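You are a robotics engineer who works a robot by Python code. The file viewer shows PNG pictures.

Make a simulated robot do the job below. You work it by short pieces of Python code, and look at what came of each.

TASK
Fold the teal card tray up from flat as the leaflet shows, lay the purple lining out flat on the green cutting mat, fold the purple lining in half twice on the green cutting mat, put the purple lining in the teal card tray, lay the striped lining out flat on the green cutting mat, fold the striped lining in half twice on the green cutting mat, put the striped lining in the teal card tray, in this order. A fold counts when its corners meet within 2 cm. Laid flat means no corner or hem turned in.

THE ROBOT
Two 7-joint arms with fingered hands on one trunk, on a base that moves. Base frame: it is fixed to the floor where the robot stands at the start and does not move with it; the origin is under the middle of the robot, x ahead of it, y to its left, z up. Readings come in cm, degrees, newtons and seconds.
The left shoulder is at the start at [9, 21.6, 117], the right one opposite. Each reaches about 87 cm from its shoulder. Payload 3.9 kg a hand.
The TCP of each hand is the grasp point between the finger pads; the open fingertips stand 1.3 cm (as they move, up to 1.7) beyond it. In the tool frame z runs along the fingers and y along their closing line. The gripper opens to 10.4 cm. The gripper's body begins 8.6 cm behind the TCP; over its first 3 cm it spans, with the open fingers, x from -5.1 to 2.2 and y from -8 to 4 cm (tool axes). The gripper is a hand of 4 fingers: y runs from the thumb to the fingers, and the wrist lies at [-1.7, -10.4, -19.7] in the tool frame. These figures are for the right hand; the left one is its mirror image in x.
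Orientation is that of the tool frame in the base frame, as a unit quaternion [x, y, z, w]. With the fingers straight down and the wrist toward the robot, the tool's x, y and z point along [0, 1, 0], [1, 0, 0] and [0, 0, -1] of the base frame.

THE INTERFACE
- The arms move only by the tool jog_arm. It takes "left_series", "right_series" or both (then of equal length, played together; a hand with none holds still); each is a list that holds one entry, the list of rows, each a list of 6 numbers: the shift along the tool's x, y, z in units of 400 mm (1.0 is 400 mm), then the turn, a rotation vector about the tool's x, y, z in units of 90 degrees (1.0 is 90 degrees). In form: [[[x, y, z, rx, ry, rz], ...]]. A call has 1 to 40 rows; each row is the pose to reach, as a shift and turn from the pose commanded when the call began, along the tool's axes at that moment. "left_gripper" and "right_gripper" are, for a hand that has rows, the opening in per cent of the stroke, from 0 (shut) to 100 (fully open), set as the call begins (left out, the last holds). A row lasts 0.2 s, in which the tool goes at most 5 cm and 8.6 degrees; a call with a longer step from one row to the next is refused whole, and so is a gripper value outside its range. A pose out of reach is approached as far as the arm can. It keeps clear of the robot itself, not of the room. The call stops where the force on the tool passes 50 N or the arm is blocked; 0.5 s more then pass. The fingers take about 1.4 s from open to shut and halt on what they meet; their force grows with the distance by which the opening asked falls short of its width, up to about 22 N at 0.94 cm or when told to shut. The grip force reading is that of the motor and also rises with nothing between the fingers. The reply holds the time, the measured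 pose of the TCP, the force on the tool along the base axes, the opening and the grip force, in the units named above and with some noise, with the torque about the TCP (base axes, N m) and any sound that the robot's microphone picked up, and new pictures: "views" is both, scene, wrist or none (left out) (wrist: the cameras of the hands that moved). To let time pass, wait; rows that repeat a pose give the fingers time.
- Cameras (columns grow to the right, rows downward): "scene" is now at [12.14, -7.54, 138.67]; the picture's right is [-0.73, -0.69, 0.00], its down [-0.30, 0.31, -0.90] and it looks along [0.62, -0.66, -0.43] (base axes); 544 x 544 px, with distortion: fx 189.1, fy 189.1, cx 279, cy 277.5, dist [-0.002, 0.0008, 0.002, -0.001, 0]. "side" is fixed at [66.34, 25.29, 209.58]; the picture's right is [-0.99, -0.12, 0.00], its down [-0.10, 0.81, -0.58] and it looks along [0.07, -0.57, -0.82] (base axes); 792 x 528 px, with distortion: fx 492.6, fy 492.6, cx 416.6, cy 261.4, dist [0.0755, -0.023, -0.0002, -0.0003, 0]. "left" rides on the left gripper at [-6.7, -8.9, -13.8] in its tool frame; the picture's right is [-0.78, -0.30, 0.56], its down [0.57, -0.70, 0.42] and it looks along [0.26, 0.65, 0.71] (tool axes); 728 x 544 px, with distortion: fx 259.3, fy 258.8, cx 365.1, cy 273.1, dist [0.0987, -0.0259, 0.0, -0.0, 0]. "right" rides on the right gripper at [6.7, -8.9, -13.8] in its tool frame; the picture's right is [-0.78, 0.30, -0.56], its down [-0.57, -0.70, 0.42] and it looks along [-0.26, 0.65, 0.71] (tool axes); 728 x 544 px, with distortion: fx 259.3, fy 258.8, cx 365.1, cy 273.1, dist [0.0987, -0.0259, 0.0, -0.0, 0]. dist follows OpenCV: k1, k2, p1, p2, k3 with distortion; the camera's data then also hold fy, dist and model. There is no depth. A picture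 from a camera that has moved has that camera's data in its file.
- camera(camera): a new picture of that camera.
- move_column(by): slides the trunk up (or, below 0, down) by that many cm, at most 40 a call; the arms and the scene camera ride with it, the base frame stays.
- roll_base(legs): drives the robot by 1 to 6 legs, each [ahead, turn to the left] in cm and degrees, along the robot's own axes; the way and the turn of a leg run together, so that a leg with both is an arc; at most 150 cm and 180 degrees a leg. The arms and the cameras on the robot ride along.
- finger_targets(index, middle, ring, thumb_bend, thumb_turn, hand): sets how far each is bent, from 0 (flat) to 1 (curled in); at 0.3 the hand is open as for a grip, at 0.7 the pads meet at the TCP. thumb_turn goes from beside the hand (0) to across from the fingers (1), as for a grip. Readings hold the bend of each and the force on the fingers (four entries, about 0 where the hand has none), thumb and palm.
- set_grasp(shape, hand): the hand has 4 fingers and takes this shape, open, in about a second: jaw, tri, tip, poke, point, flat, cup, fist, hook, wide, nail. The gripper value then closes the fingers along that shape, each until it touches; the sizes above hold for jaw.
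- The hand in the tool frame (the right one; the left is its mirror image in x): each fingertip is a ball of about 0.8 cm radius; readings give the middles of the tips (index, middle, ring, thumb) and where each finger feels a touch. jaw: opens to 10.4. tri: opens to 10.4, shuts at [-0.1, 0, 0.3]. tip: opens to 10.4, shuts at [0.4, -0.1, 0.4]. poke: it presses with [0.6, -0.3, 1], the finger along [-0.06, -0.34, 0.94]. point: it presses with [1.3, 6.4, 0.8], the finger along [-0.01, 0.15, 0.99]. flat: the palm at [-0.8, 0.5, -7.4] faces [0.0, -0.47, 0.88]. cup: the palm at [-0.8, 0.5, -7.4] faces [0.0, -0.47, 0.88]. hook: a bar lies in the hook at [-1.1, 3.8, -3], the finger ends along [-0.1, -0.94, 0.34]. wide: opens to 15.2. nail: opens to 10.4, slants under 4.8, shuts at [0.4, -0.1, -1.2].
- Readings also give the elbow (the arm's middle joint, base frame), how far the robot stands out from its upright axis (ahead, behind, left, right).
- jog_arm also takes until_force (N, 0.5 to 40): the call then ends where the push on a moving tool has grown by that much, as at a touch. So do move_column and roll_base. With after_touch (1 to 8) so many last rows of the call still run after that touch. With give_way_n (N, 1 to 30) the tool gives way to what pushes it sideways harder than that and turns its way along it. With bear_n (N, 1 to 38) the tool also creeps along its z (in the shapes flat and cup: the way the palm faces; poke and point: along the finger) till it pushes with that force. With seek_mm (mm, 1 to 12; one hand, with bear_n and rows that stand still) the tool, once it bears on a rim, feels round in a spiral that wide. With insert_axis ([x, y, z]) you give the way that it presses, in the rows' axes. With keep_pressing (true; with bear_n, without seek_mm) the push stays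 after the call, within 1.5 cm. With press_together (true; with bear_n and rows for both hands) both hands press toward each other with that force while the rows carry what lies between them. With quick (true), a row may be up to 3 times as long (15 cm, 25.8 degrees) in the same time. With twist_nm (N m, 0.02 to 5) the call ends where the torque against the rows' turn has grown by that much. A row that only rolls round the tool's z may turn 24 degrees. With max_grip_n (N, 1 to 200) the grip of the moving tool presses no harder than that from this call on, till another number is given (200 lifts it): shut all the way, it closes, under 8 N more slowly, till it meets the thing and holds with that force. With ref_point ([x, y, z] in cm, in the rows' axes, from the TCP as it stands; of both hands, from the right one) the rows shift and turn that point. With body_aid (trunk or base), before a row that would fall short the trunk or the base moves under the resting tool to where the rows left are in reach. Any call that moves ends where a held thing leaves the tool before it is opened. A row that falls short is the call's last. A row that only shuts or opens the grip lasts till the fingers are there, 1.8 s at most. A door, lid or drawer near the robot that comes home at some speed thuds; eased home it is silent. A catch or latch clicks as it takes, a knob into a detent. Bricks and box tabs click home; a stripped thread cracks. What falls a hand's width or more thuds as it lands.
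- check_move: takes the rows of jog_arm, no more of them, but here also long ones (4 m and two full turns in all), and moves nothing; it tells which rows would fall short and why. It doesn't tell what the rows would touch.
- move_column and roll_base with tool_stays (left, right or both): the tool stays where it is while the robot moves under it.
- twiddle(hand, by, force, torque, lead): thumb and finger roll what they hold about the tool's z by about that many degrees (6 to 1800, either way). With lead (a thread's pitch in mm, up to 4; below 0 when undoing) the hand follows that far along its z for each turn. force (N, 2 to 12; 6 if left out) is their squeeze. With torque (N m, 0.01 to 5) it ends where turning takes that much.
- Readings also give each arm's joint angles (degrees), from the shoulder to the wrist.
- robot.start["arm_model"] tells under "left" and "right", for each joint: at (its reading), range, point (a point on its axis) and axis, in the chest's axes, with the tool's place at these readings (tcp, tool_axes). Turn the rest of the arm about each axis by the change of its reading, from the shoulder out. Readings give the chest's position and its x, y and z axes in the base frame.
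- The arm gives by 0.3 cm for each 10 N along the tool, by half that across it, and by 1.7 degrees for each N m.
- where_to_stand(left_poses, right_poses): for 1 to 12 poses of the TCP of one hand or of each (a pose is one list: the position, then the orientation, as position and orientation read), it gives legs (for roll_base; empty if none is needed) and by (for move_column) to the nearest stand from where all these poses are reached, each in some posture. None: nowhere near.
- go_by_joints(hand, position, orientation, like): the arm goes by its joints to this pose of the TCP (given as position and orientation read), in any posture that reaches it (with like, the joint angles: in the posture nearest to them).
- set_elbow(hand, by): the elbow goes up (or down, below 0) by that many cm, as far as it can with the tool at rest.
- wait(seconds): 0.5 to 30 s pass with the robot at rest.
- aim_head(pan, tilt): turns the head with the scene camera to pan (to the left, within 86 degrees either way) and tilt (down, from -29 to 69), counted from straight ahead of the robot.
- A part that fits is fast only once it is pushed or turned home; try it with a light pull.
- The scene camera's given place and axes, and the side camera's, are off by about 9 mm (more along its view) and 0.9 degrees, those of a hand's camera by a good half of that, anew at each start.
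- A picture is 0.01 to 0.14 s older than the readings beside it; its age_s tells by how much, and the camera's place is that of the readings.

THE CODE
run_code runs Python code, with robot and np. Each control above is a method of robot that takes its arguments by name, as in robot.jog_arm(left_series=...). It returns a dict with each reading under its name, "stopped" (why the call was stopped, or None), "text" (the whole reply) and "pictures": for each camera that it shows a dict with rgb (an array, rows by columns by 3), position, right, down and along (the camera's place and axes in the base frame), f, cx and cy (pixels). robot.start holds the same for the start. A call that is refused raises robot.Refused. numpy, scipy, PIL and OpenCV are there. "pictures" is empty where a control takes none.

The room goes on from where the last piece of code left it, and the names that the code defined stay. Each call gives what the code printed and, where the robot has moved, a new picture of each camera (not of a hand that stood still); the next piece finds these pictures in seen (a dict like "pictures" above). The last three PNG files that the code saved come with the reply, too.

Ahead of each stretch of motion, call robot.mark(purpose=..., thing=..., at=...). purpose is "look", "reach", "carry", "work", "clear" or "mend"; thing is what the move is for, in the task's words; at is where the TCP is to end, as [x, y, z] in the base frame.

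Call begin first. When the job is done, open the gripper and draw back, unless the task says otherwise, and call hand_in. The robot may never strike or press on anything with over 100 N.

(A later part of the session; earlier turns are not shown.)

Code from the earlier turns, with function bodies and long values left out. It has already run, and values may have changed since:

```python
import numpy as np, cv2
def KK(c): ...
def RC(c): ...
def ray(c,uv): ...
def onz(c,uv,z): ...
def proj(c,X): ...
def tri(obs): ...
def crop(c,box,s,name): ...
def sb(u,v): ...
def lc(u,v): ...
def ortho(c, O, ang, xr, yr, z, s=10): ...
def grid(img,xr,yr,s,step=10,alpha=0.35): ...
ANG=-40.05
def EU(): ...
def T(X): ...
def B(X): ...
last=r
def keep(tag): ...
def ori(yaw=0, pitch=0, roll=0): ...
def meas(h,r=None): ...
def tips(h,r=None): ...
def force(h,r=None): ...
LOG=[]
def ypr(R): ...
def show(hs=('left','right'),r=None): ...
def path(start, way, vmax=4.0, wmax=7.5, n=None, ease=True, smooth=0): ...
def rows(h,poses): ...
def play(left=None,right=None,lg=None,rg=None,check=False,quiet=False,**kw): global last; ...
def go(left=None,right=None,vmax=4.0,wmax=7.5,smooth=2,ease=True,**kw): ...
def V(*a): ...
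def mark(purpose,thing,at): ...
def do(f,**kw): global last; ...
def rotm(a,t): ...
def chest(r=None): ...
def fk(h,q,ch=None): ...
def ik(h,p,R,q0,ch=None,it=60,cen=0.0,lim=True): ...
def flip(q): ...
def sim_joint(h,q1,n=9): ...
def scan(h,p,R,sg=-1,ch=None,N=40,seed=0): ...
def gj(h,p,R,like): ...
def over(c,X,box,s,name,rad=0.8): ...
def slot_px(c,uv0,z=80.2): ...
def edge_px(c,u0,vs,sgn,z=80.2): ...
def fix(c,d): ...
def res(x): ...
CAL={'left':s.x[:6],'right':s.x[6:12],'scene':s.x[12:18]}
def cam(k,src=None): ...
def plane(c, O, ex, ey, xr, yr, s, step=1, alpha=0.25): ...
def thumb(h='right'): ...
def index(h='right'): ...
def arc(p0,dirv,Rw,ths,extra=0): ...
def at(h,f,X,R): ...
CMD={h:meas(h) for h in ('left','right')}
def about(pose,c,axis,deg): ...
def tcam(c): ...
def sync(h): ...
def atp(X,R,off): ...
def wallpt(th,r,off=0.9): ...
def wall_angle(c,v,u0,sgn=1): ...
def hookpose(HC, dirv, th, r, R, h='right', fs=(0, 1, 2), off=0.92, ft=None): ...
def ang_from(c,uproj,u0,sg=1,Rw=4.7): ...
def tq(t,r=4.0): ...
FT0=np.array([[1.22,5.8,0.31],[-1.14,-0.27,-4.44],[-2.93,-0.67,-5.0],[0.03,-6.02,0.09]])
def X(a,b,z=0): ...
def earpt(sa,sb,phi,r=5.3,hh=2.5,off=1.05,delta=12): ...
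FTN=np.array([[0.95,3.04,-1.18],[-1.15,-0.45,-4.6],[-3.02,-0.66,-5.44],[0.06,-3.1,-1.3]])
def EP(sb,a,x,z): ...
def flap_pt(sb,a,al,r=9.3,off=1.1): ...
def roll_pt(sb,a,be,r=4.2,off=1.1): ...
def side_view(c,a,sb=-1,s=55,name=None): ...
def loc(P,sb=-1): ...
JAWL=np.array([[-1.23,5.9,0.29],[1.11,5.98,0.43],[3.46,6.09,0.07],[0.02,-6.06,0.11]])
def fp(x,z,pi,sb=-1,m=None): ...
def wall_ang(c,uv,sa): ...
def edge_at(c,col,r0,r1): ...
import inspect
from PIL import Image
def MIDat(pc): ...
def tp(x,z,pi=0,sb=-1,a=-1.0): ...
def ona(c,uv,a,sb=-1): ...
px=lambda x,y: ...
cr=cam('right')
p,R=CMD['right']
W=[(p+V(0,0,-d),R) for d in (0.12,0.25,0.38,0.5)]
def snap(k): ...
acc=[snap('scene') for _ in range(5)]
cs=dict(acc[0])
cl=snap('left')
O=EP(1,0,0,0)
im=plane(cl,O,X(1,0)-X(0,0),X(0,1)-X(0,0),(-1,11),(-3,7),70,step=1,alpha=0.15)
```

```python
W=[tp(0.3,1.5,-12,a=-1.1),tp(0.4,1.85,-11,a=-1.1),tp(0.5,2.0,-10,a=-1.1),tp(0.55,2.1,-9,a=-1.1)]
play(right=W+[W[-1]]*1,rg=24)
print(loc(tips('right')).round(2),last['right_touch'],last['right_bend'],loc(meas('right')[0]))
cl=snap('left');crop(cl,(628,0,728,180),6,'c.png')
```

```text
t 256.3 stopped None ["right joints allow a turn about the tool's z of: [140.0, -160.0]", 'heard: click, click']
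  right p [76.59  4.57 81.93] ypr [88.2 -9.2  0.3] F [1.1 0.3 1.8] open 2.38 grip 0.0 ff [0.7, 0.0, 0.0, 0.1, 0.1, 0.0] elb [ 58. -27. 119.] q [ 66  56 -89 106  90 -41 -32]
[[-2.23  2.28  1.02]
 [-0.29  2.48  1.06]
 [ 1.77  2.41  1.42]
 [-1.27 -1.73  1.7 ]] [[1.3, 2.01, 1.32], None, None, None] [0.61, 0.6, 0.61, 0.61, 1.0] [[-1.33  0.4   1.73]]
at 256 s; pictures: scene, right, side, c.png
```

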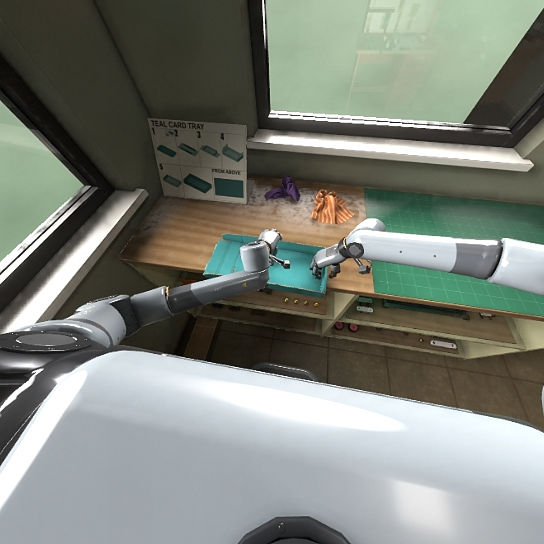

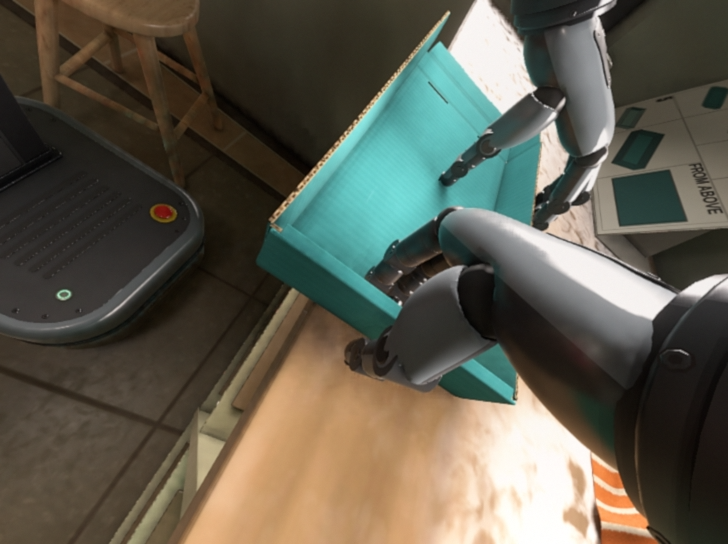

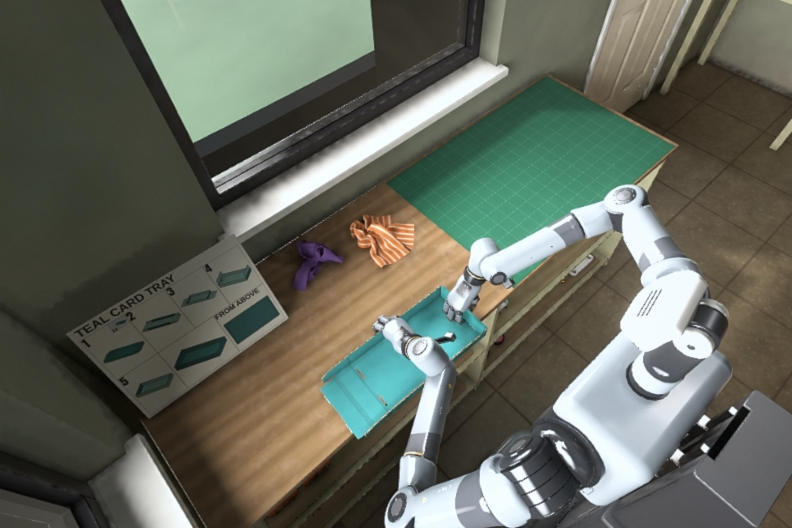

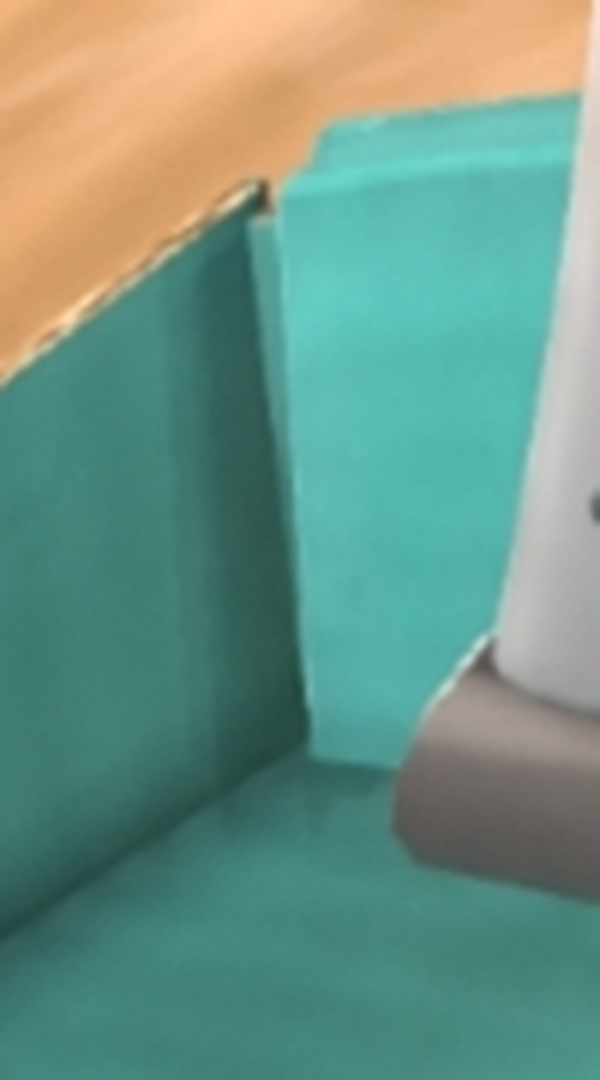

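```python
import linecache
print(fp.__code__.co_filename, snap.__code__.co_filename, earpt.__code__.co_filename,flap_pt.__code__.co_filename)
ks=[k for k in linecache.cache if 'site-packages' not in k and not k.startswith('/usr')]
print(ks[-80:])
```

```text
code66 code96 code53 code56
['code19', 'code20', 'code21', 'code22', 'code23', 'code24', 'code25', 'code26', 'code27', 'code28', 'code29', 'code30', 'code31', 'code32', 'code33', 'code34', 'code35', 'code36', 'code37', 'code38', 'code39', 'code40', 'code41', 'code42', 'code43', 'code44', 'code45', 'code46', 'code47', 'code48', 'code49', 'code50', 'code51', 'code52', 'code53', 'code54', 'code55', 'code56', 'code57', 'code58', 'code59', 'code60', 'code61', 'code62', 'code63', 'code64', 'code65', 'code66', 'code67', 'code68', 'code69', 'code70', 'code71', 'code72', 'code73', 'code74', 'code75', 'code76', 'code77', 'code78', 'code79', 'code80', 'code81', 'code82', 'code83', 'code84', 'code85', 'code86', 'code87', 'code88', 'code89', 'code90', 'code91', 'code92', 'code93', 'code94', 'code95', 'code96', 'code97', 'code98']
at 256 s; pictures: none, as the robot has not moved
```

```python
cl=snap('left');cr=snap('right');cs=snap('scene');cd=snap('side')
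xr=(62,92);yr=(-2,54)
Image.fromarray(np.vstack([grid(ortho(c,(0,0),ANG,xr,yr,80.2,18),xr,yr,18,2,0.2) for c in (cs,cr)])).save('a.png')
crop(cd,(300,270,510,450),5,'b.png')
MX=V(-1,1,1)
FT0L=FT0*MX;FTNL=FTN*MX
sync('left')
RE=ori(0,25);RF=ori(0,-22);RT=ori(-92,30)
W=[(V(80,30,92),ori(0,20)),atp(earpt(-1,1,-14,delta=2),RE,FT0L[3]),atp(earpt(-1,1,90,delta=2),RE,FT0L[3]),atp(earpt(-1,1,145,delta=2),RE,FT0L[3]),
 atp(earpt(1,1,-20,delta=2),RF,FT0L[0]),atp(earpt(1,1,145,delta=2),RF,FT0L[0]),(V(74,46,88),ori(-55,12)),
 atp(X(-7.4,30,-1.4),RT,FTNL[3]),atp(flap_pt(1,-7,45),RT,FTNL[3]),atp(flap_pt(1,-7,90),RT,FTNL[3])]
ML=V(1.15,2.66,.42)
W+=[fp(-5.4,8.3,20,1,ML),fp(0.3,8.5,20,1,ML),fp(4,6,17,1,ML),fp(4.2,4.3,7,1,ML),fp(3.3,1.1,-8,1,ML)]
c=play(left=W,check=True)
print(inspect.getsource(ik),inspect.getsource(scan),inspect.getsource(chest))
```

```text
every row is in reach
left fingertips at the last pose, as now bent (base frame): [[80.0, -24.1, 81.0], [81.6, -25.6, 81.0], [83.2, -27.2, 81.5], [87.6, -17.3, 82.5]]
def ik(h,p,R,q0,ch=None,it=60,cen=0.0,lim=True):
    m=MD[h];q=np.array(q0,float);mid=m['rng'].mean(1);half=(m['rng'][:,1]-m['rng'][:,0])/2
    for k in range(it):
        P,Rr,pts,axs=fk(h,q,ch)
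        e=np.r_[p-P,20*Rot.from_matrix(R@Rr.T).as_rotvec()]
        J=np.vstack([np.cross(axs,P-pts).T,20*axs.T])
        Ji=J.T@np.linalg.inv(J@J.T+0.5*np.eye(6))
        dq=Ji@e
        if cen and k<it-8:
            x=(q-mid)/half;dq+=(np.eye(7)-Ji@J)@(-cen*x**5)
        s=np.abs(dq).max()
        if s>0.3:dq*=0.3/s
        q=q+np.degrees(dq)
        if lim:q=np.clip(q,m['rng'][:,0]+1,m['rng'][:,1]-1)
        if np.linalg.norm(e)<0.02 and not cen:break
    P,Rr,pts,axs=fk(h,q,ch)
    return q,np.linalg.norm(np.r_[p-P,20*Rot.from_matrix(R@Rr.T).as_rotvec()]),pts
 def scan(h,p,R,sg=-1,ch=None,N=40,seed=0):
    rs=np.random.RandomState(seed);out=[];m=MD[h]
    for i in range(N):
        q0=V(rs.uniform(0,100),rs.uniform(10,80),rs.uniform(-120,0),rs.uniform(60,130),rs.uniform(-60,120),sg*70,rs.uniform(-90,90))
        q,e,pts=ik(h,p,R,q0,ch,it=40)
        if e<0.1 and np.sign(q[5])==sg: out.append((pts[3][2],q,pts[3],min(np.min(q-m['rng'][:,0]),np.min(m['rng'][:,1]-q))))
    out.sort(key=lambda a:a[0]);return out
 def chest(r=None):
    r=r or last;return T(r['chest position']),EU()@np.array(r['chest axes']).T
at 256 s; pictures: scene, side, a.png, b.png
```

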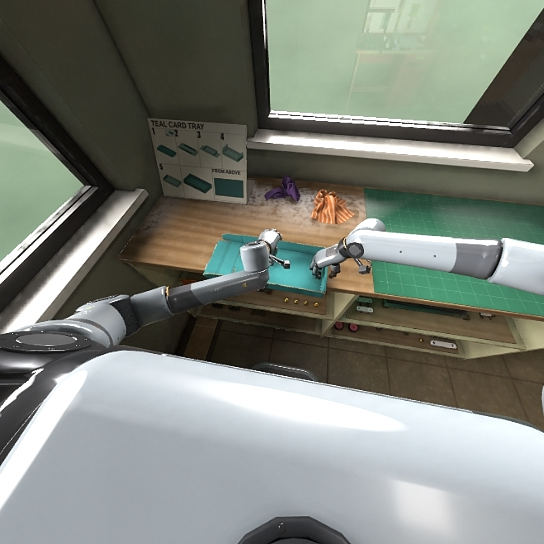

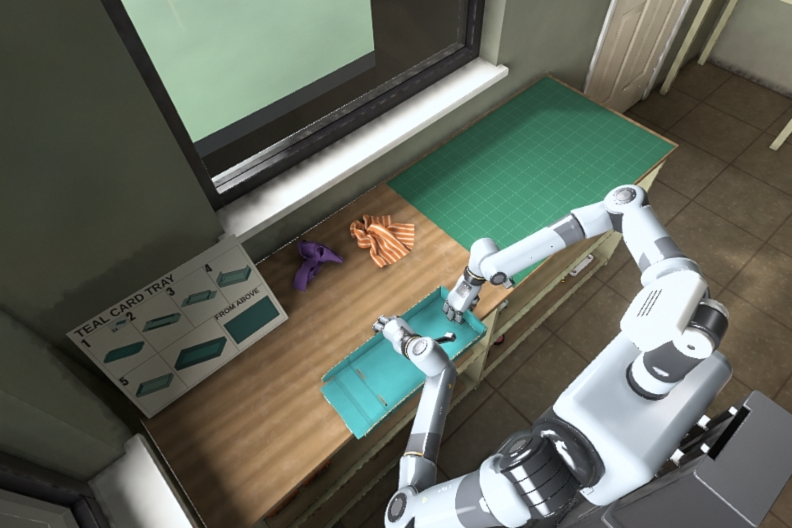

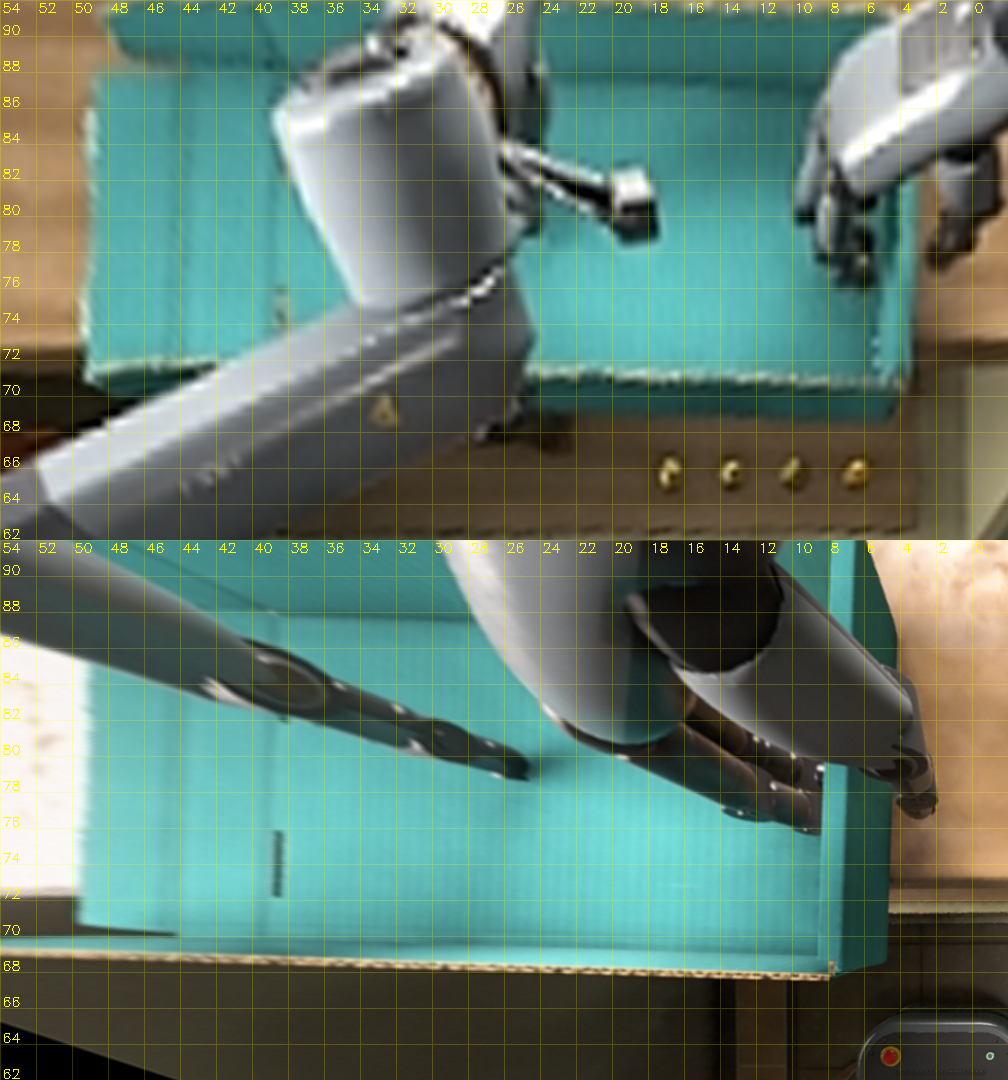

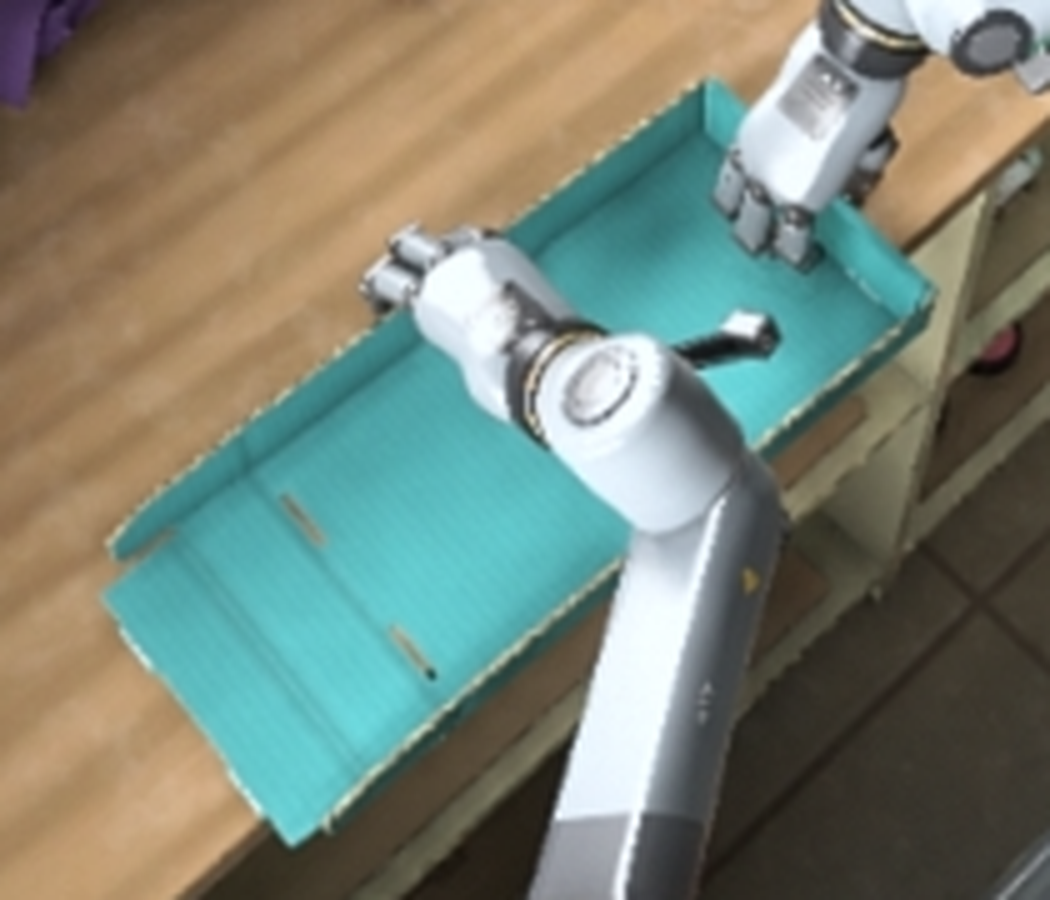

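```python
sync('left');p,R=CMD['left']
mark('work','teal card tray',p+V(-1.5,0,0))
play(left=[(p+V(-d,0,0),R) for d in (0.4,0.9,1.4,1.6,1.6)],bear_n=8)
TR=dict(c=V(77.2,21.7,80.2),yaw=-2.3)
sync('left');sync('right')
pl,Rl=CMD['left'];pr,Rr=CMD['right']
RE=ori(0,25);RP=ori(88,2)
el=atp(earpt(-1,1,-22,delta=2)+V(0,0,1.5),RE,JAWL[3]);er=(X(1.2,-4,2.6),RP)
mark('reach','teal card tray',el[0])
wl=[(pl+V(0.3,0,3),Rl),(pl+V(-0.5,2,7),ori(-2,18)),(el[0]+V(0.5,-3,4.5),RE),el]
wr=[(pr+V(0,0,3),Rr),(pr+V(0.3,0.5,5.8),ori(88,-3)),(X(0.5,-11,7.8),RP),(X(1.2,-4.5,6.5),RP),er]
n=16
PL=path(CMD['left'],wl,n=n,smooth=1);PR=path(CMD['right'],wr,n=n,smooth=1)
print(np.array([loc(p)[0] for p,R in PR]).round(1))
play(left=PL,right=PR,check=True)
play(left=PL,right=PR,lg=100,rg=80)
print(loc(tips('left'),1).round(1),loc(tips('right')).round(1))
cl=snap('left');cr=snap('right');xr=(62,92);yr=(-2,54)
Image.fromarray(np.vstack([grid(ortho(c,(0,0),ANG,xr,yr,80.2,18),xr,yr,18,2,0.2) for c in (cl,cr)])).save('a.png')
```

```text
t 257.8 stopped None ["left joints allow a turn about the tool's z of: [360.0, -110.0]"]
  left p [82.82 24.4  82.78] ypr [-2.3 15.  -0.4] F [ 5.5 -0.1 12.9] open 8.5 grip 0.0 ff [3.5, 0.1, 0.1, 0.0, 9.9, 0.1] elb [ 45.  53. 102.] q [ 18  43 -57 108 -12 -58  75]
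[[ 0.1  0.1  2.3]
 [ 0.1  0.1  3.5]
 [ 0.1  0.2  4.9]
 [ 0.2  0.4  6.2]
 [ 0.3  1.1  7.2]
 [ 0.4  2.4  7.5]
 [ 0.4  4.   7.7]
 [ 0.5  5.5  7.7]
 [ 0.6  7.1  7.6]
 [ 0.8  8.7  7.3]
 [ 0.9 10.2  7. ]
 [ 1.1 11.6  6.6]
 [ 1.2 12.6  5.7]
 [ 1.2 13.   4.4]
 [ 1.2 13.1  3.3]
 [ 1.2 13.2  2.6]]
every row is in reach
left fingertips at the last pose, as now bent (base frame): [[85.6, -16.4, 88.6], [87.1, -14.6, 88.6], [88.4, -12.7, 89.0], [79.3, -9.6, 84.4]]
right fingertips at the last pose, as now bent (base frame): [[72.0, -34.9, 82.5], [73.6, -36.2, 82.5], [75.0, -37.6, 82.9], [69.9, -38.5, 82.5]]
t 262.0 stopped None ["left joints allow a turn about the tool's z of: [300.0, -130.0]", "right joints allow a turn about the tool's z of: [0.0, -150.0]"]
  left p [71.19 43.86 86.79] ypr [-0.2 24.9  0.2] F [ 0.3 -0.4 -0.1] open 9.94 grip 0.1 ff [0.1, 0.0, 0.0, 0.0, 0.0, 0.1] elb [ 27.  62. 114.] q [-30  72 -23 125 -41 -33 103]
  right p [78.53 17.54 82.85] ypr [87.7  1.7  0.3] F [ 0.3 -0.2 -0.3] open 8.56 grip 0.0 ff [0.0, 0.0, 0.0, 0.0, 0.0, 0.0] elb [ 61. -20. 116.] q [ 67  41 -86  96  92 -34 -29]
[[ -1.4  -3.7   8.8]
 [ -1.3  -6.    8.7]
 [ -1.7  -8.4   9.1]
 [-12.3  -4.5   4. ]] [[ 0.3 18.   2.4]
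 [ 2.5 17.9  2.4]
 [ 4.9 18.   2.8]
 [ 1.5  7.9  2.1]]
at 262 s; pictures: scene, right, left, side, a.png
```

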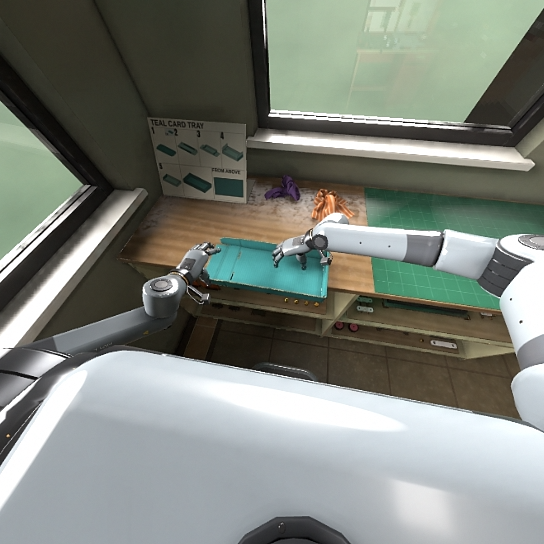

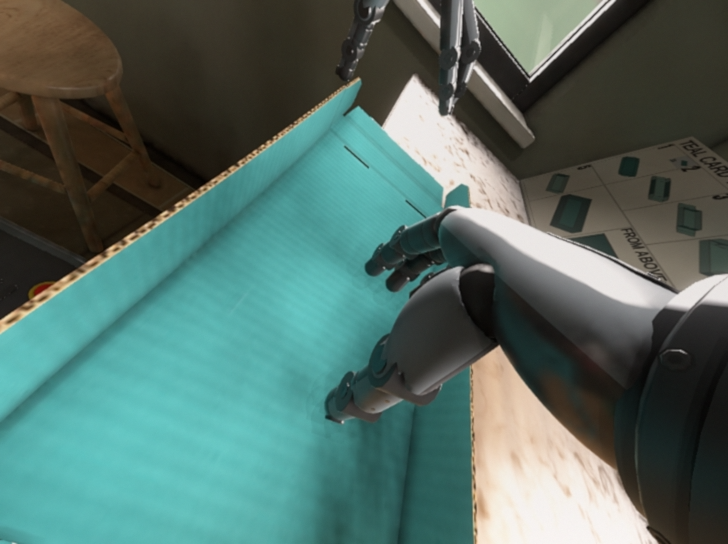

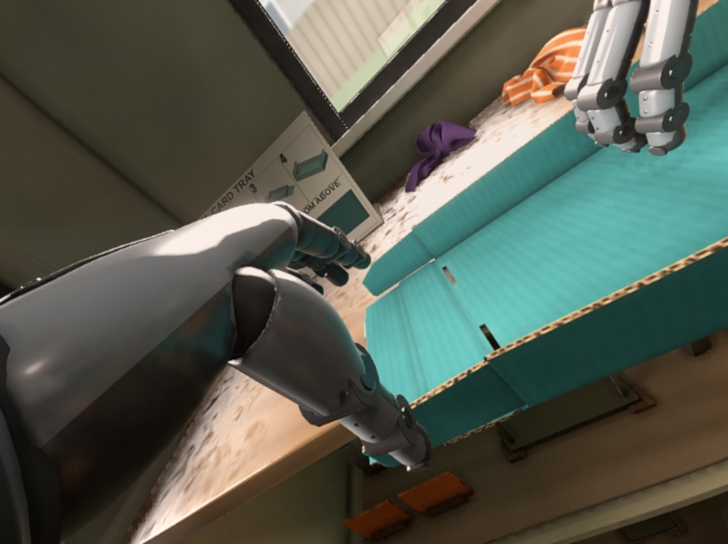

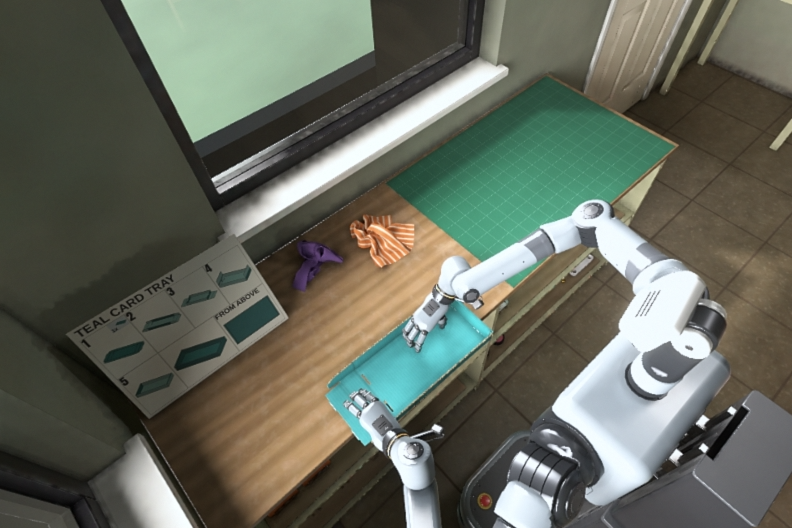

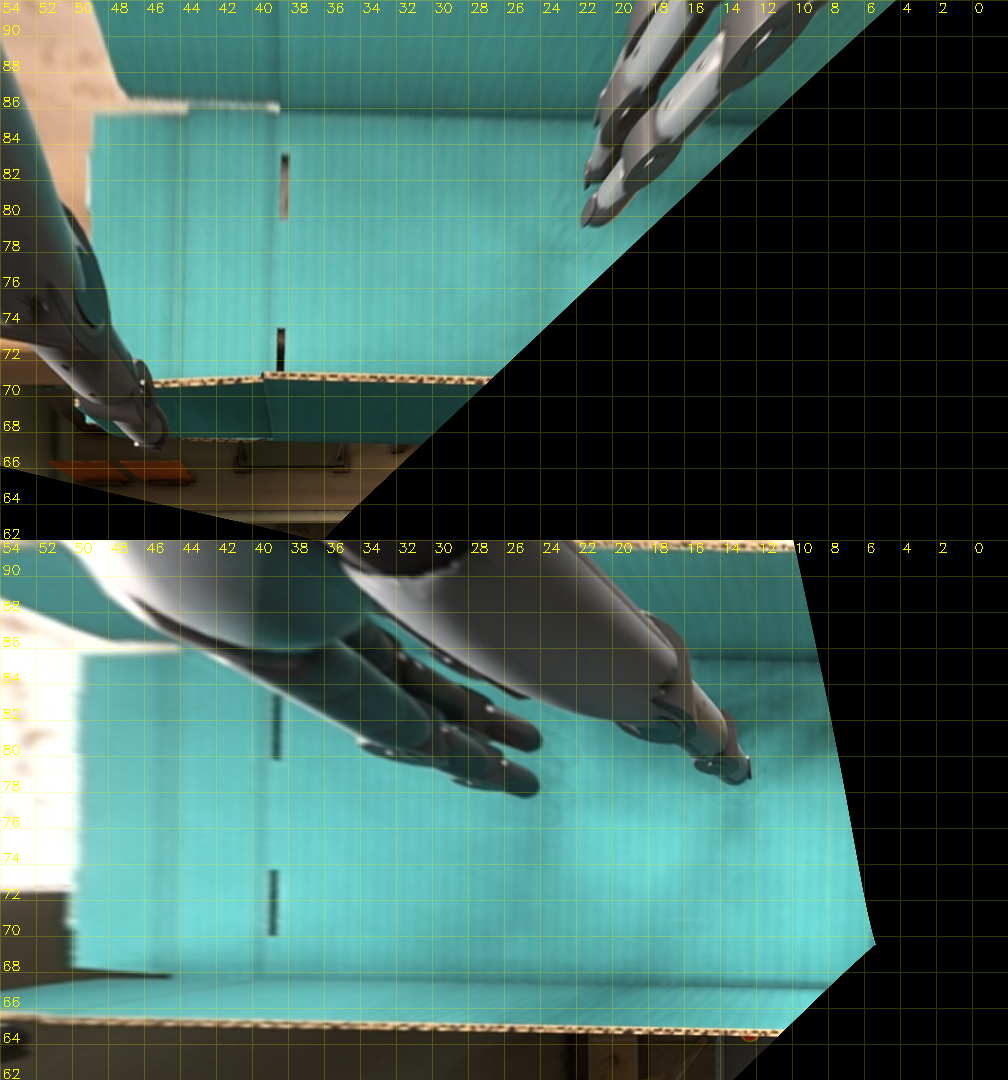

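```python
TR=dict(c=V(76.35,21.75,80.2),yaw=-1.5)
p,R=CMD['right'];e=(V(p[0],p[1],81.45),ori(88,0.3))
mark('work','teal card tray',e[0])
play(right=path(CMD['right'],[e],vmax=0.6,ease=False)+[e]*3,bear_n=15,keep_pressing=True)
print(last['right_finger forces'])
TH=np.array(last['left_fingertips'][3])
mark('work','teal card tray',atp(earpt(-1,1,145,delta=1),RE,TH)[0])
w=[atp(earpt(-1,1,-17,delta=1,hh=3.1),RE,TH)]+[atp(earpt(-1,1,f,delta=1,hh=2.6),RE,TH) for f in (-7,8,24,42,60,78,96,112,126,137,145,145)]
play(left=w)
print(loc(tips('left'),1).round(1),last['left_touch']);show(['right'])
```

```text
t 263.7 stopped None ["right joints allow a turn about the tool's z of: [0.0, -100.0]"]
  right p [78.39 17.62 81.46] ypr [87.9  1.2 -0.5] F [-2.4 -3.7 16.4] open 8.14 grip 0.0 ff [0.1, 11.9, 0.0, 0.1, 4.6, 0.1] elb [ 61. -20. 115.] q [ 66  39 -87  94  91 -34 -29]
[0.1, 11.9, 0.0, 0.1, 4.6, 0.1]
t 267.6 stopped None ["left joints allow a turn about the tool's z of: [340.0, -130.0]"]
  left p [76.72 35.1  85.47] ypr [-0.4 25.2  0.2] F [1.4 0.5 0.1] open 9.34 grip 0.1 ff [0.0, 0.0, 0.0, 0.0, 0.4, 0.0] elb [ 34.  60. 106.] q [ -5  60 -44 121 -32 -46  88]
[[ 5.5  4.9  7.5]
 [ 5.6  2.6  7.4]
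 [ 5.3  0.3  7.8]
 [-4.8  4.1  2.7]] [None, None, None, [-0.73, -6.08, -1.92]]
t 267.6 stopped None ["left joints allow a turn about the tool's z of: [340.0, -130.0]"]
  right p [78.39 17.58 81.46] ypr [87.9  0.7 -0.3] F [-1.4 -2.9 14.5] open 8.11 grip 0.0 ff [0.0, 9.2, 0.0, 0.0, 5.3, 0.0] elb [ 62. -19. 116.] q [ 66  39 -87  94  90 -34 -28]
at 268 s; pictures: scene, right, left, side
```

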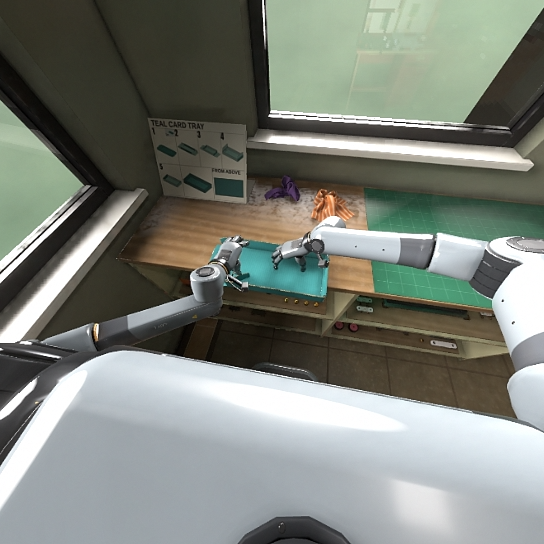

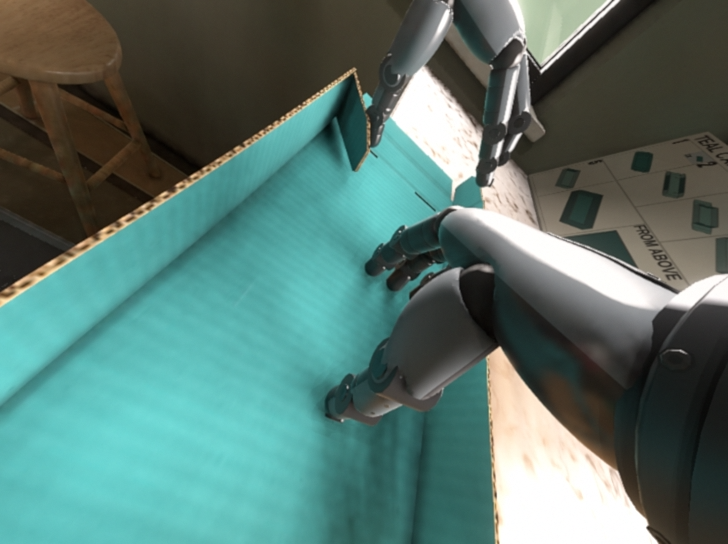

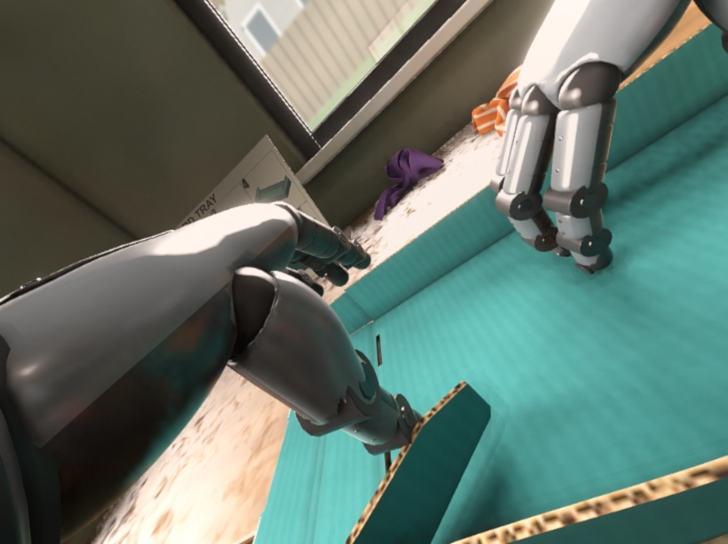

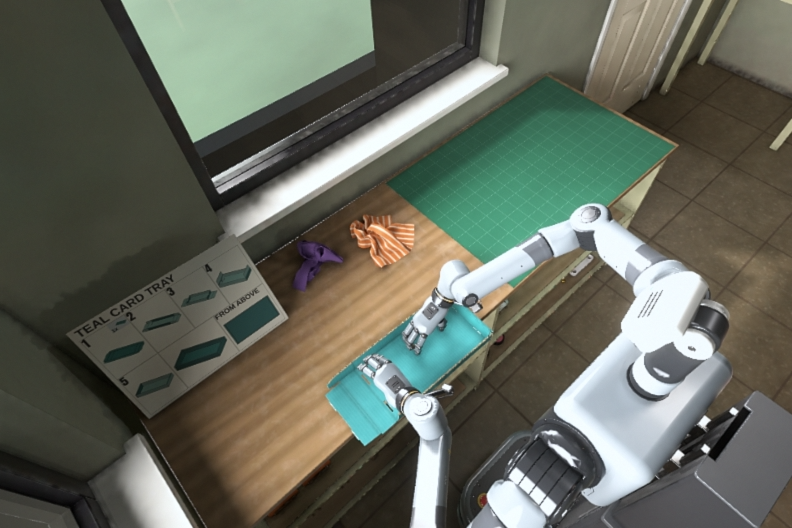

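```python
RF=ori(0,-22);IX=np.array(last['left_fingertips'][0])
w=[atp(earpt(-1,1,f,delta=1,hh=2.6),RE,TH) for f in (135,118,98,80)]
w+=path(w[-1],[atp(earpt(-1,1,65,delta=1)+V(0,0,3.2),ori(0,15),TH),atp(X(12,23,7.6),ori(0,-12),IX),atp(earpt(1,1,-20,off=0.95,delta=1)+V(0,0,0.8),RF,IX)],vmax=3,smooth=1)
mark("reach","teal card tray",w[-1][0])
w2=[atp(earpt(1,1,f,off=0.95,delta=1,hh=2.6),RF,IX) for f in (-8,6,24,42,60,78,96,112,126,137,145,145)]
for p,R in w: print(loc(p+JAWL[[0,2,3]]@R.T,1).round(1).tolist())
play(left=w)
mark("work","teal card tray",w2[-1][0])
play(left=w2)
print(loc(tips('left'),1).round(1),last['left_touch']);show(['right'])
```

```text
[[6.1, 4.2, 7.5], [6.1, -0.5, 7.8], [-4.8, 3.3, 2.7]]
[[6.8, 2.8, 7.6], [6.8, -1.9, 7.8], [-4.1, 1.8, 2.7]]
[[7.0, 0.9, 7.6], [7.0, -3.8, 7.8], [-3.9, -0.1, 2.7]]
[[6.7, -0.7, 7.6], [6.6, -5.4, 7.8], [-4.3, -1.7, 2.7]]
[[6.7, -1.1, 8.0], [6.6, -5.8, 8.2], [-4.5, -2.1, 3.5]]
[[6.9, -1.7, 8.3], [6.9, -6.4, 8.6], [-4.6, -2.7, 4.8]]
[[7.7, -2.5, 8.4], [7.7, -7.2, 8.7], [-4.1, -3.5, 6.3]]
[[8.9, -3.4, 8.3], [8.9, -8.1, 8.5], [-3.1, -4.4, 7.5]]
[[10.2, -4.3, 8.0], [10.2, -9.0, 8.2], [-1.8, -5.3, 8.6]]
[[11.3, -5.0, 7.5], [11.3, -9.7, 7.7], [-0.6, -6.0, 9.4]]
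[[11.9, -5.2, 6.2], [12.0, -9.9, 6.3], [0.3, -6.1, 9.4]]
[[12.0, -4.8, 4.5], [12.1, -9.5, 4.6], [0.8, -5.7, 8.7]]
[[12.0, -4.4, 3.3], [12.1, -9.1, 3.4], [0.9, -5.3, 7.9]]
t 271.8 stopped None ["left joints allow a turn about the tool's z of: [100.0, -130.0]"]
  left p [83.43 44.32 85.88] ypr [  0.1 -21.8   0.1] F [ 0.1 -0.2 -0.2] open 10.15 grip 0.0 ff [0.0, 0.1, 0.0, 0.1, 0.1, 0.0] elb [ 50.  60. 116.] q [ 39  68 -55 100  63 -66  42]
t 274.6 stopped None ["left joints allow a turn about the tool's z of: [200.0, -150.0]"]
  left p [76.51 36.24 85.44] ypr [  0.1 -21.8   0.1] F [-0.6  0.1 -0.2] open 10.35 grip 0.0 ff [0.6, 0.0, 0.0, 0.0, 0.0, 0.1] elb [ 48.  60. 115.] q [ 34  68 -57 118  52 -70  59]
[[ 5.1  3.8  2.8]
 [ 5.1  1.5  2.6]
 [ 5.2 -0.9  3.1]
 [-5.8  2.9  7.3]] [[-1.68, 6.38, -0.11], None, None, None]
t 274.6 stopped None ["left joints allow a turn about the tool's z of: [200.0, -150.0]"]
  right p [78.27 17.89 81.4 ] ypr [87.7  0.7 -0.5] F [-1.2 -0.2 14.4] open 8.17 grip 0.8 ff [0.2, 8.5, 0.0, 0.0, 5.2, 0.1] elb [ 61. -19. 115.] q [ 66  39 -87  94  90 -34 -28]
at 275 s; pictures: scene, left, side
```

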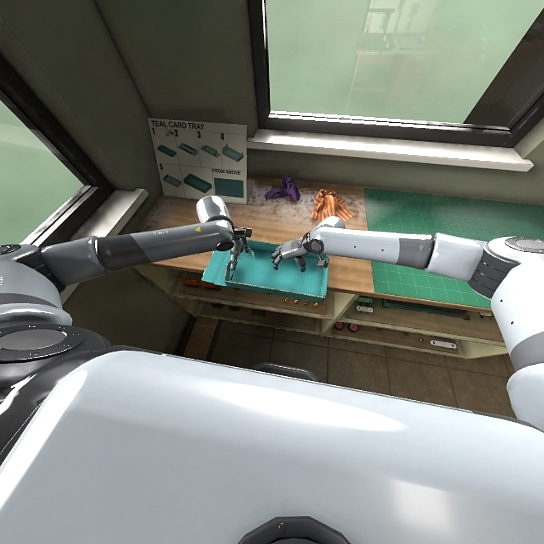

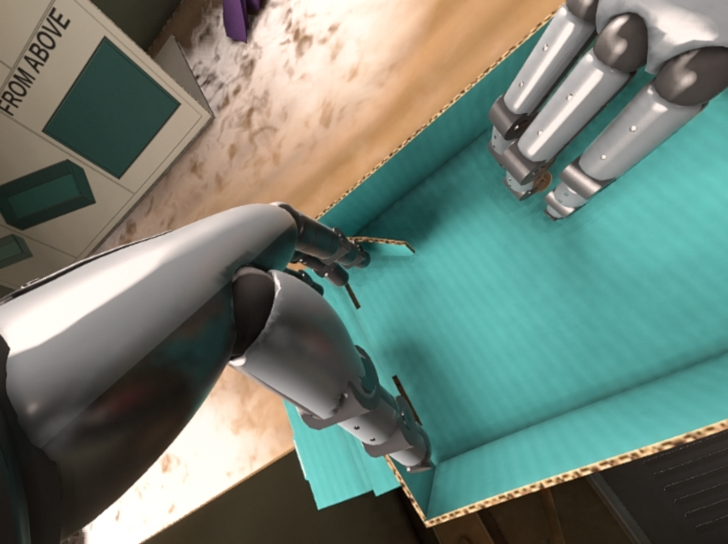

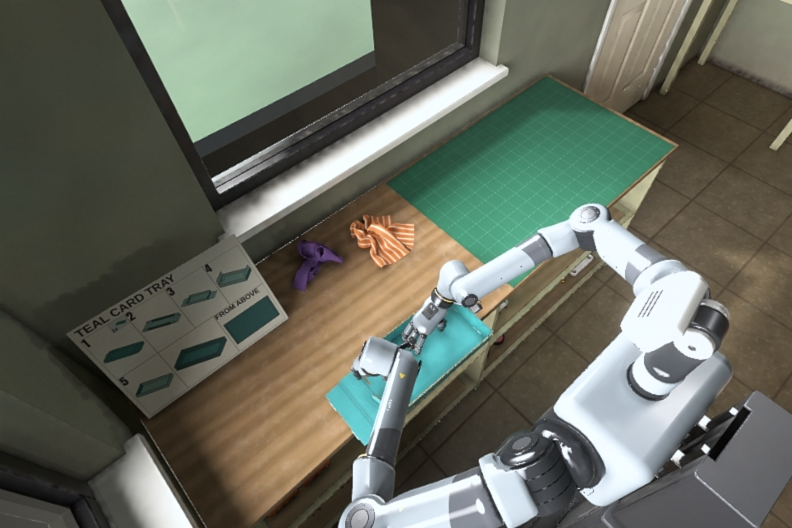

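```python
RT=ori(-91,30)
w=[atp(earpt(1,1,f,off=0.95,delta=1,hh=2.6),RF,IX) for f in (135,118,98,80)]
e1=atp(X(-7.3,31.0,4.5),RT,FTNL[3])
w+=path(w[-1],[atp(earpt(1,1,65,delta=1)+V(0,0,3.8),ori(-8,-16),IX),(V(73,47,88.5),ori(-55,12)),e1],vmax=3,smooth=1)
for p,R in w: print(loc(p+JAWL[[0,2,3]]@R.T,1).round(1).tolist())
c=play(left=w,check=True)
if 'every row' in c['text']:
    mark("reach","teal card tray",e1[0])
    play(left=w)
    do('set_grasp',shape='nail',hand='left')
    cl=snap('left');cr=snap('right');xr=(62,92);yr=(14,58)
    Image.fromarray(np.vstack([grid(ortho(c,(0,0),ANG,xr,yr,80.2,20),xr,yr,20,2,0.2) for c in (cl,cr)])).save('a.png')
```

```text
[[4.8, 3.4, 2.7], [5.0, -1.3, 2.8], [-6.2, 2.4, 7.4]]
[[4.1, 1.9, 2.7], [4.3, -2.7, 2.9], [-6.9, 1.0, 7.4]]
[[3.9, 0.1, 2.7], [4.0, -4.6, 2.9], [-7.2, -0.9, 7.4]]
[[4.2, -1.6, 2.7], [4.3, -6.3, 2.9], [-6.8, -2.5, 7.4]]
[[4.4, -2.1, 3.9], [4.8, -6.7, 4.0], [-6.7, -3.4, 8.3]]
[[4.6, -2.5, 5.4], [5.3, -7.2, 5.6], [-6.6, -4.8, 9.1]]
[[4.4, -2.7, 6.6], [5.5, -7.2, 6.6], [-6.7, -6.2, 9.5]]
[[3.8, -2.5, 7.1], [5.4, -7.0, 7.1], [-7.0, -7.4, 9.2]]
[[3.0, -2.4, 7.5], [5.1, -6.6, 7.5], [-7.3, -8.4, 8.8]]
[[2.2, -2.3, 7.9], [4.7, -6.3, 7.9], [-7.5, -9.4, 8.4]]
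[[1.2, -2.3, 8.3], [4.2, -5.9, 8.3], [-7.6, -10.4, 8.0]]
[[0.2, -2.3, 8.7], [3.6, -5.6, 8.7], [-7.6, -11.3, 7.6]]
[[-0.8, -2.4, 9.0], [2.8, -5.4, 9.1], [-7.6, -12.2, 7.1]]
[[-2.0, -2.6, 9.0], [2.0, -5.1, 9.3], [-7.5, -13.0, 6.5]]
[[-3.2, -2.9, 8.9], [1.0, -5.0, 9.1], [-7.5, -13.7, 5.6]]
[[-4.5, -3.3, 8.6], [-0.1, -4.9, 8.7], [-7.4, -14.3, 4.7]]
[[-5.8, -3.8, 8.3], [-1.2, -4.9, 8.5], [-7.4, -14.8, 3.7]]
[[-7.0, -4.4, 8.0], [-2.3, -5.0, 8.2], [-7.3, -15.3, 2.8]]
[[-7.9, -4.9, 7.8], [-3.2, -5.1, 8.1], [-7.2, -15.5, 2.2]]
[[-8.4, -5.2, 7.6], [-3.7, -5.2, 7.9], [-7.2, -15.7, 1.8]]
every row is in reach
left fingertips at the last pose, as now bent (base frame): [[81.0, -10.1, 88.0], [82.7, -11.6, 87.8], [84.7, -13.1, 88.2], [88.8, -3.0, 82.1]]
t 279.8 stopped None ["left joints allow a turn about the tool's z of: [90.0, -90.0]"]
  left p [69.85 49.83 85.14] ypr [-91.3  29.8   0.5] F [-0.9  0.3  0.2] open 10.16 grip 0.0 ff [0.0, 0.0, 0.0, 0.0, 0.1, 0.1] elb [ 42.  63. 114.] q [  14   72  -30   76  144  -85 -108]
at 281 s; pictures: scene, left, side, a.png
```

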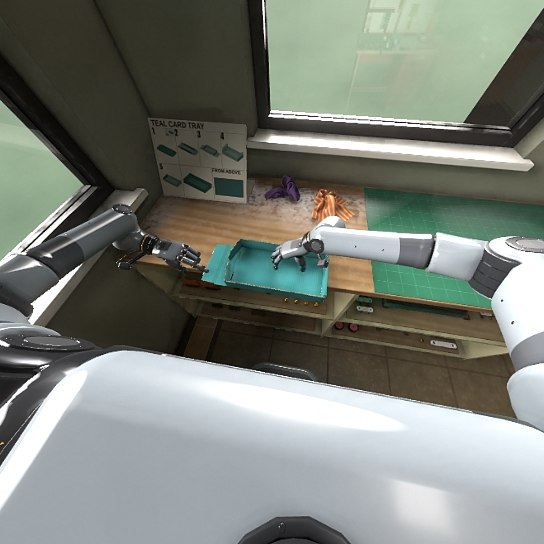

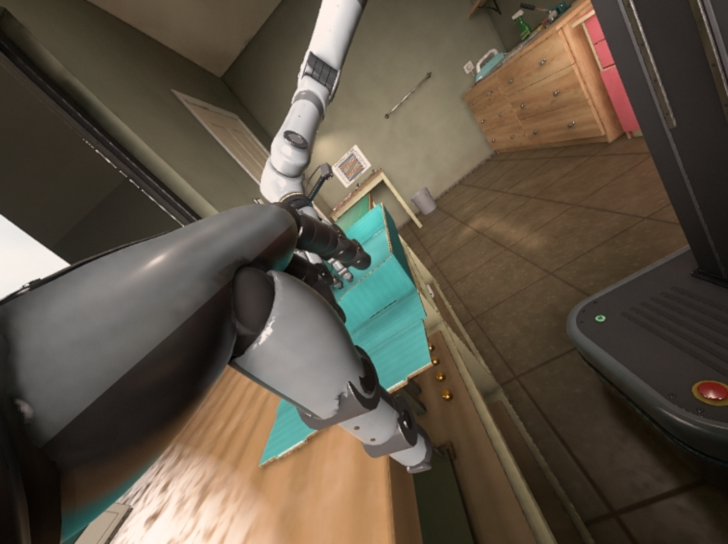

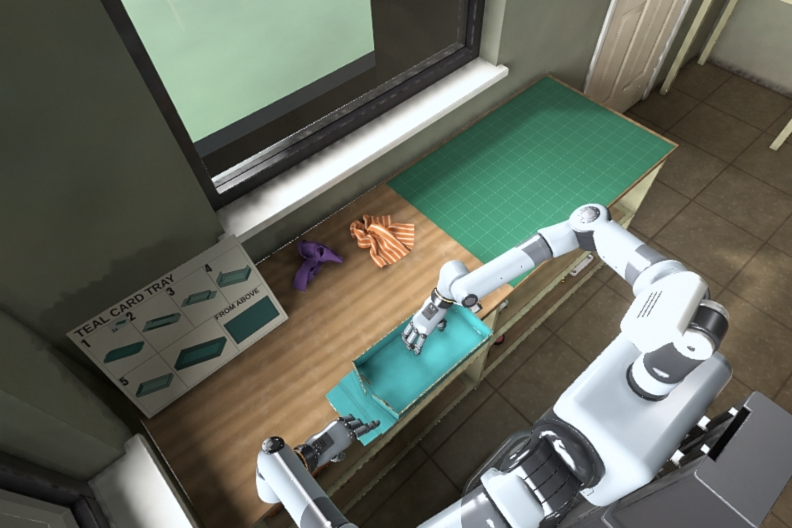

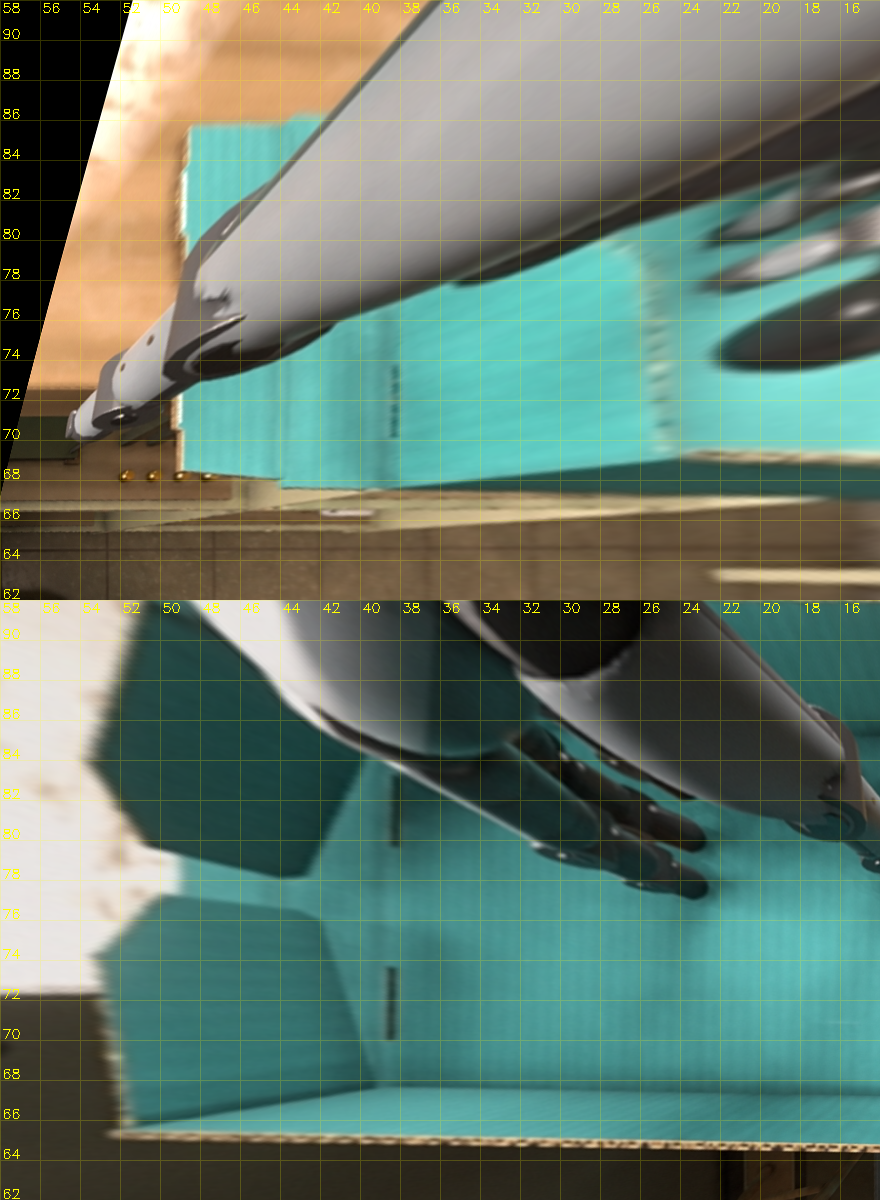

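```python
mark("work","teal card tray",atp(roll_pt(1,-6.2,50),RT,FTNL[3])[0])
w=path(CMD['left'],[atp(X(-7.3,30.2,-1.4),RT,FTNL[3]),atp(X(-7.3,26.2,-1.4),RT,FTNL[3])],vmax=1.8,smooth=1)
w+=[atp(flap_pt(1,-7.3+0.7*al/90,al,r=9.1-0.1*al/90),RT,FTNL[3]) for al in (3,9,17,26,36,46,56,66,76,84,90)]
w+=[atp(roll_pt(1,-6.6+be/90,be),RT,FTNL[3]) for be in (6,15,26,37,46,50,50)]
c=play(left=w,check=True)
if 'every row' in c['text']:
    play(left=w,lg=45)
    print(loc(tips('left'),1).round(1),last['left_touch']);show(['right'])
```

```text
every row is in reach
left fingertips at the last pose, as now bent (base frame): [[71.2, -23.0, 91.6], [77.9, -18.8, 92.5], [79.8, -19.5, 92.9], [78.9, -16.0, 85.9]]
t 286.1 stopped None ["left joints allow a turn about the tool's z of: [130.0, -60.0]"]
  left p [70.58 33.53 88.94] ypr [-91.1  29.7   0.4] F [-0.1  0.2  0. ] open 4.6 grip 0.0 ff [0.1, 0.1, 0.0, 0.1, 0.1, 0.1] elb [ 42.  63. 114.] q [ 16  74 -32 104 141 -61 -91]
Traceback (most recent call last):
  File "code106", line 8, in <module>
    print(loc(tips('left'),1).round(1),last['left_touch']);show(['right'])
                                       ~~~~^^^^^^^^^^^^^^
KeyError: 'left_touch'
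at 286 s; pictures: scene, left, side
```

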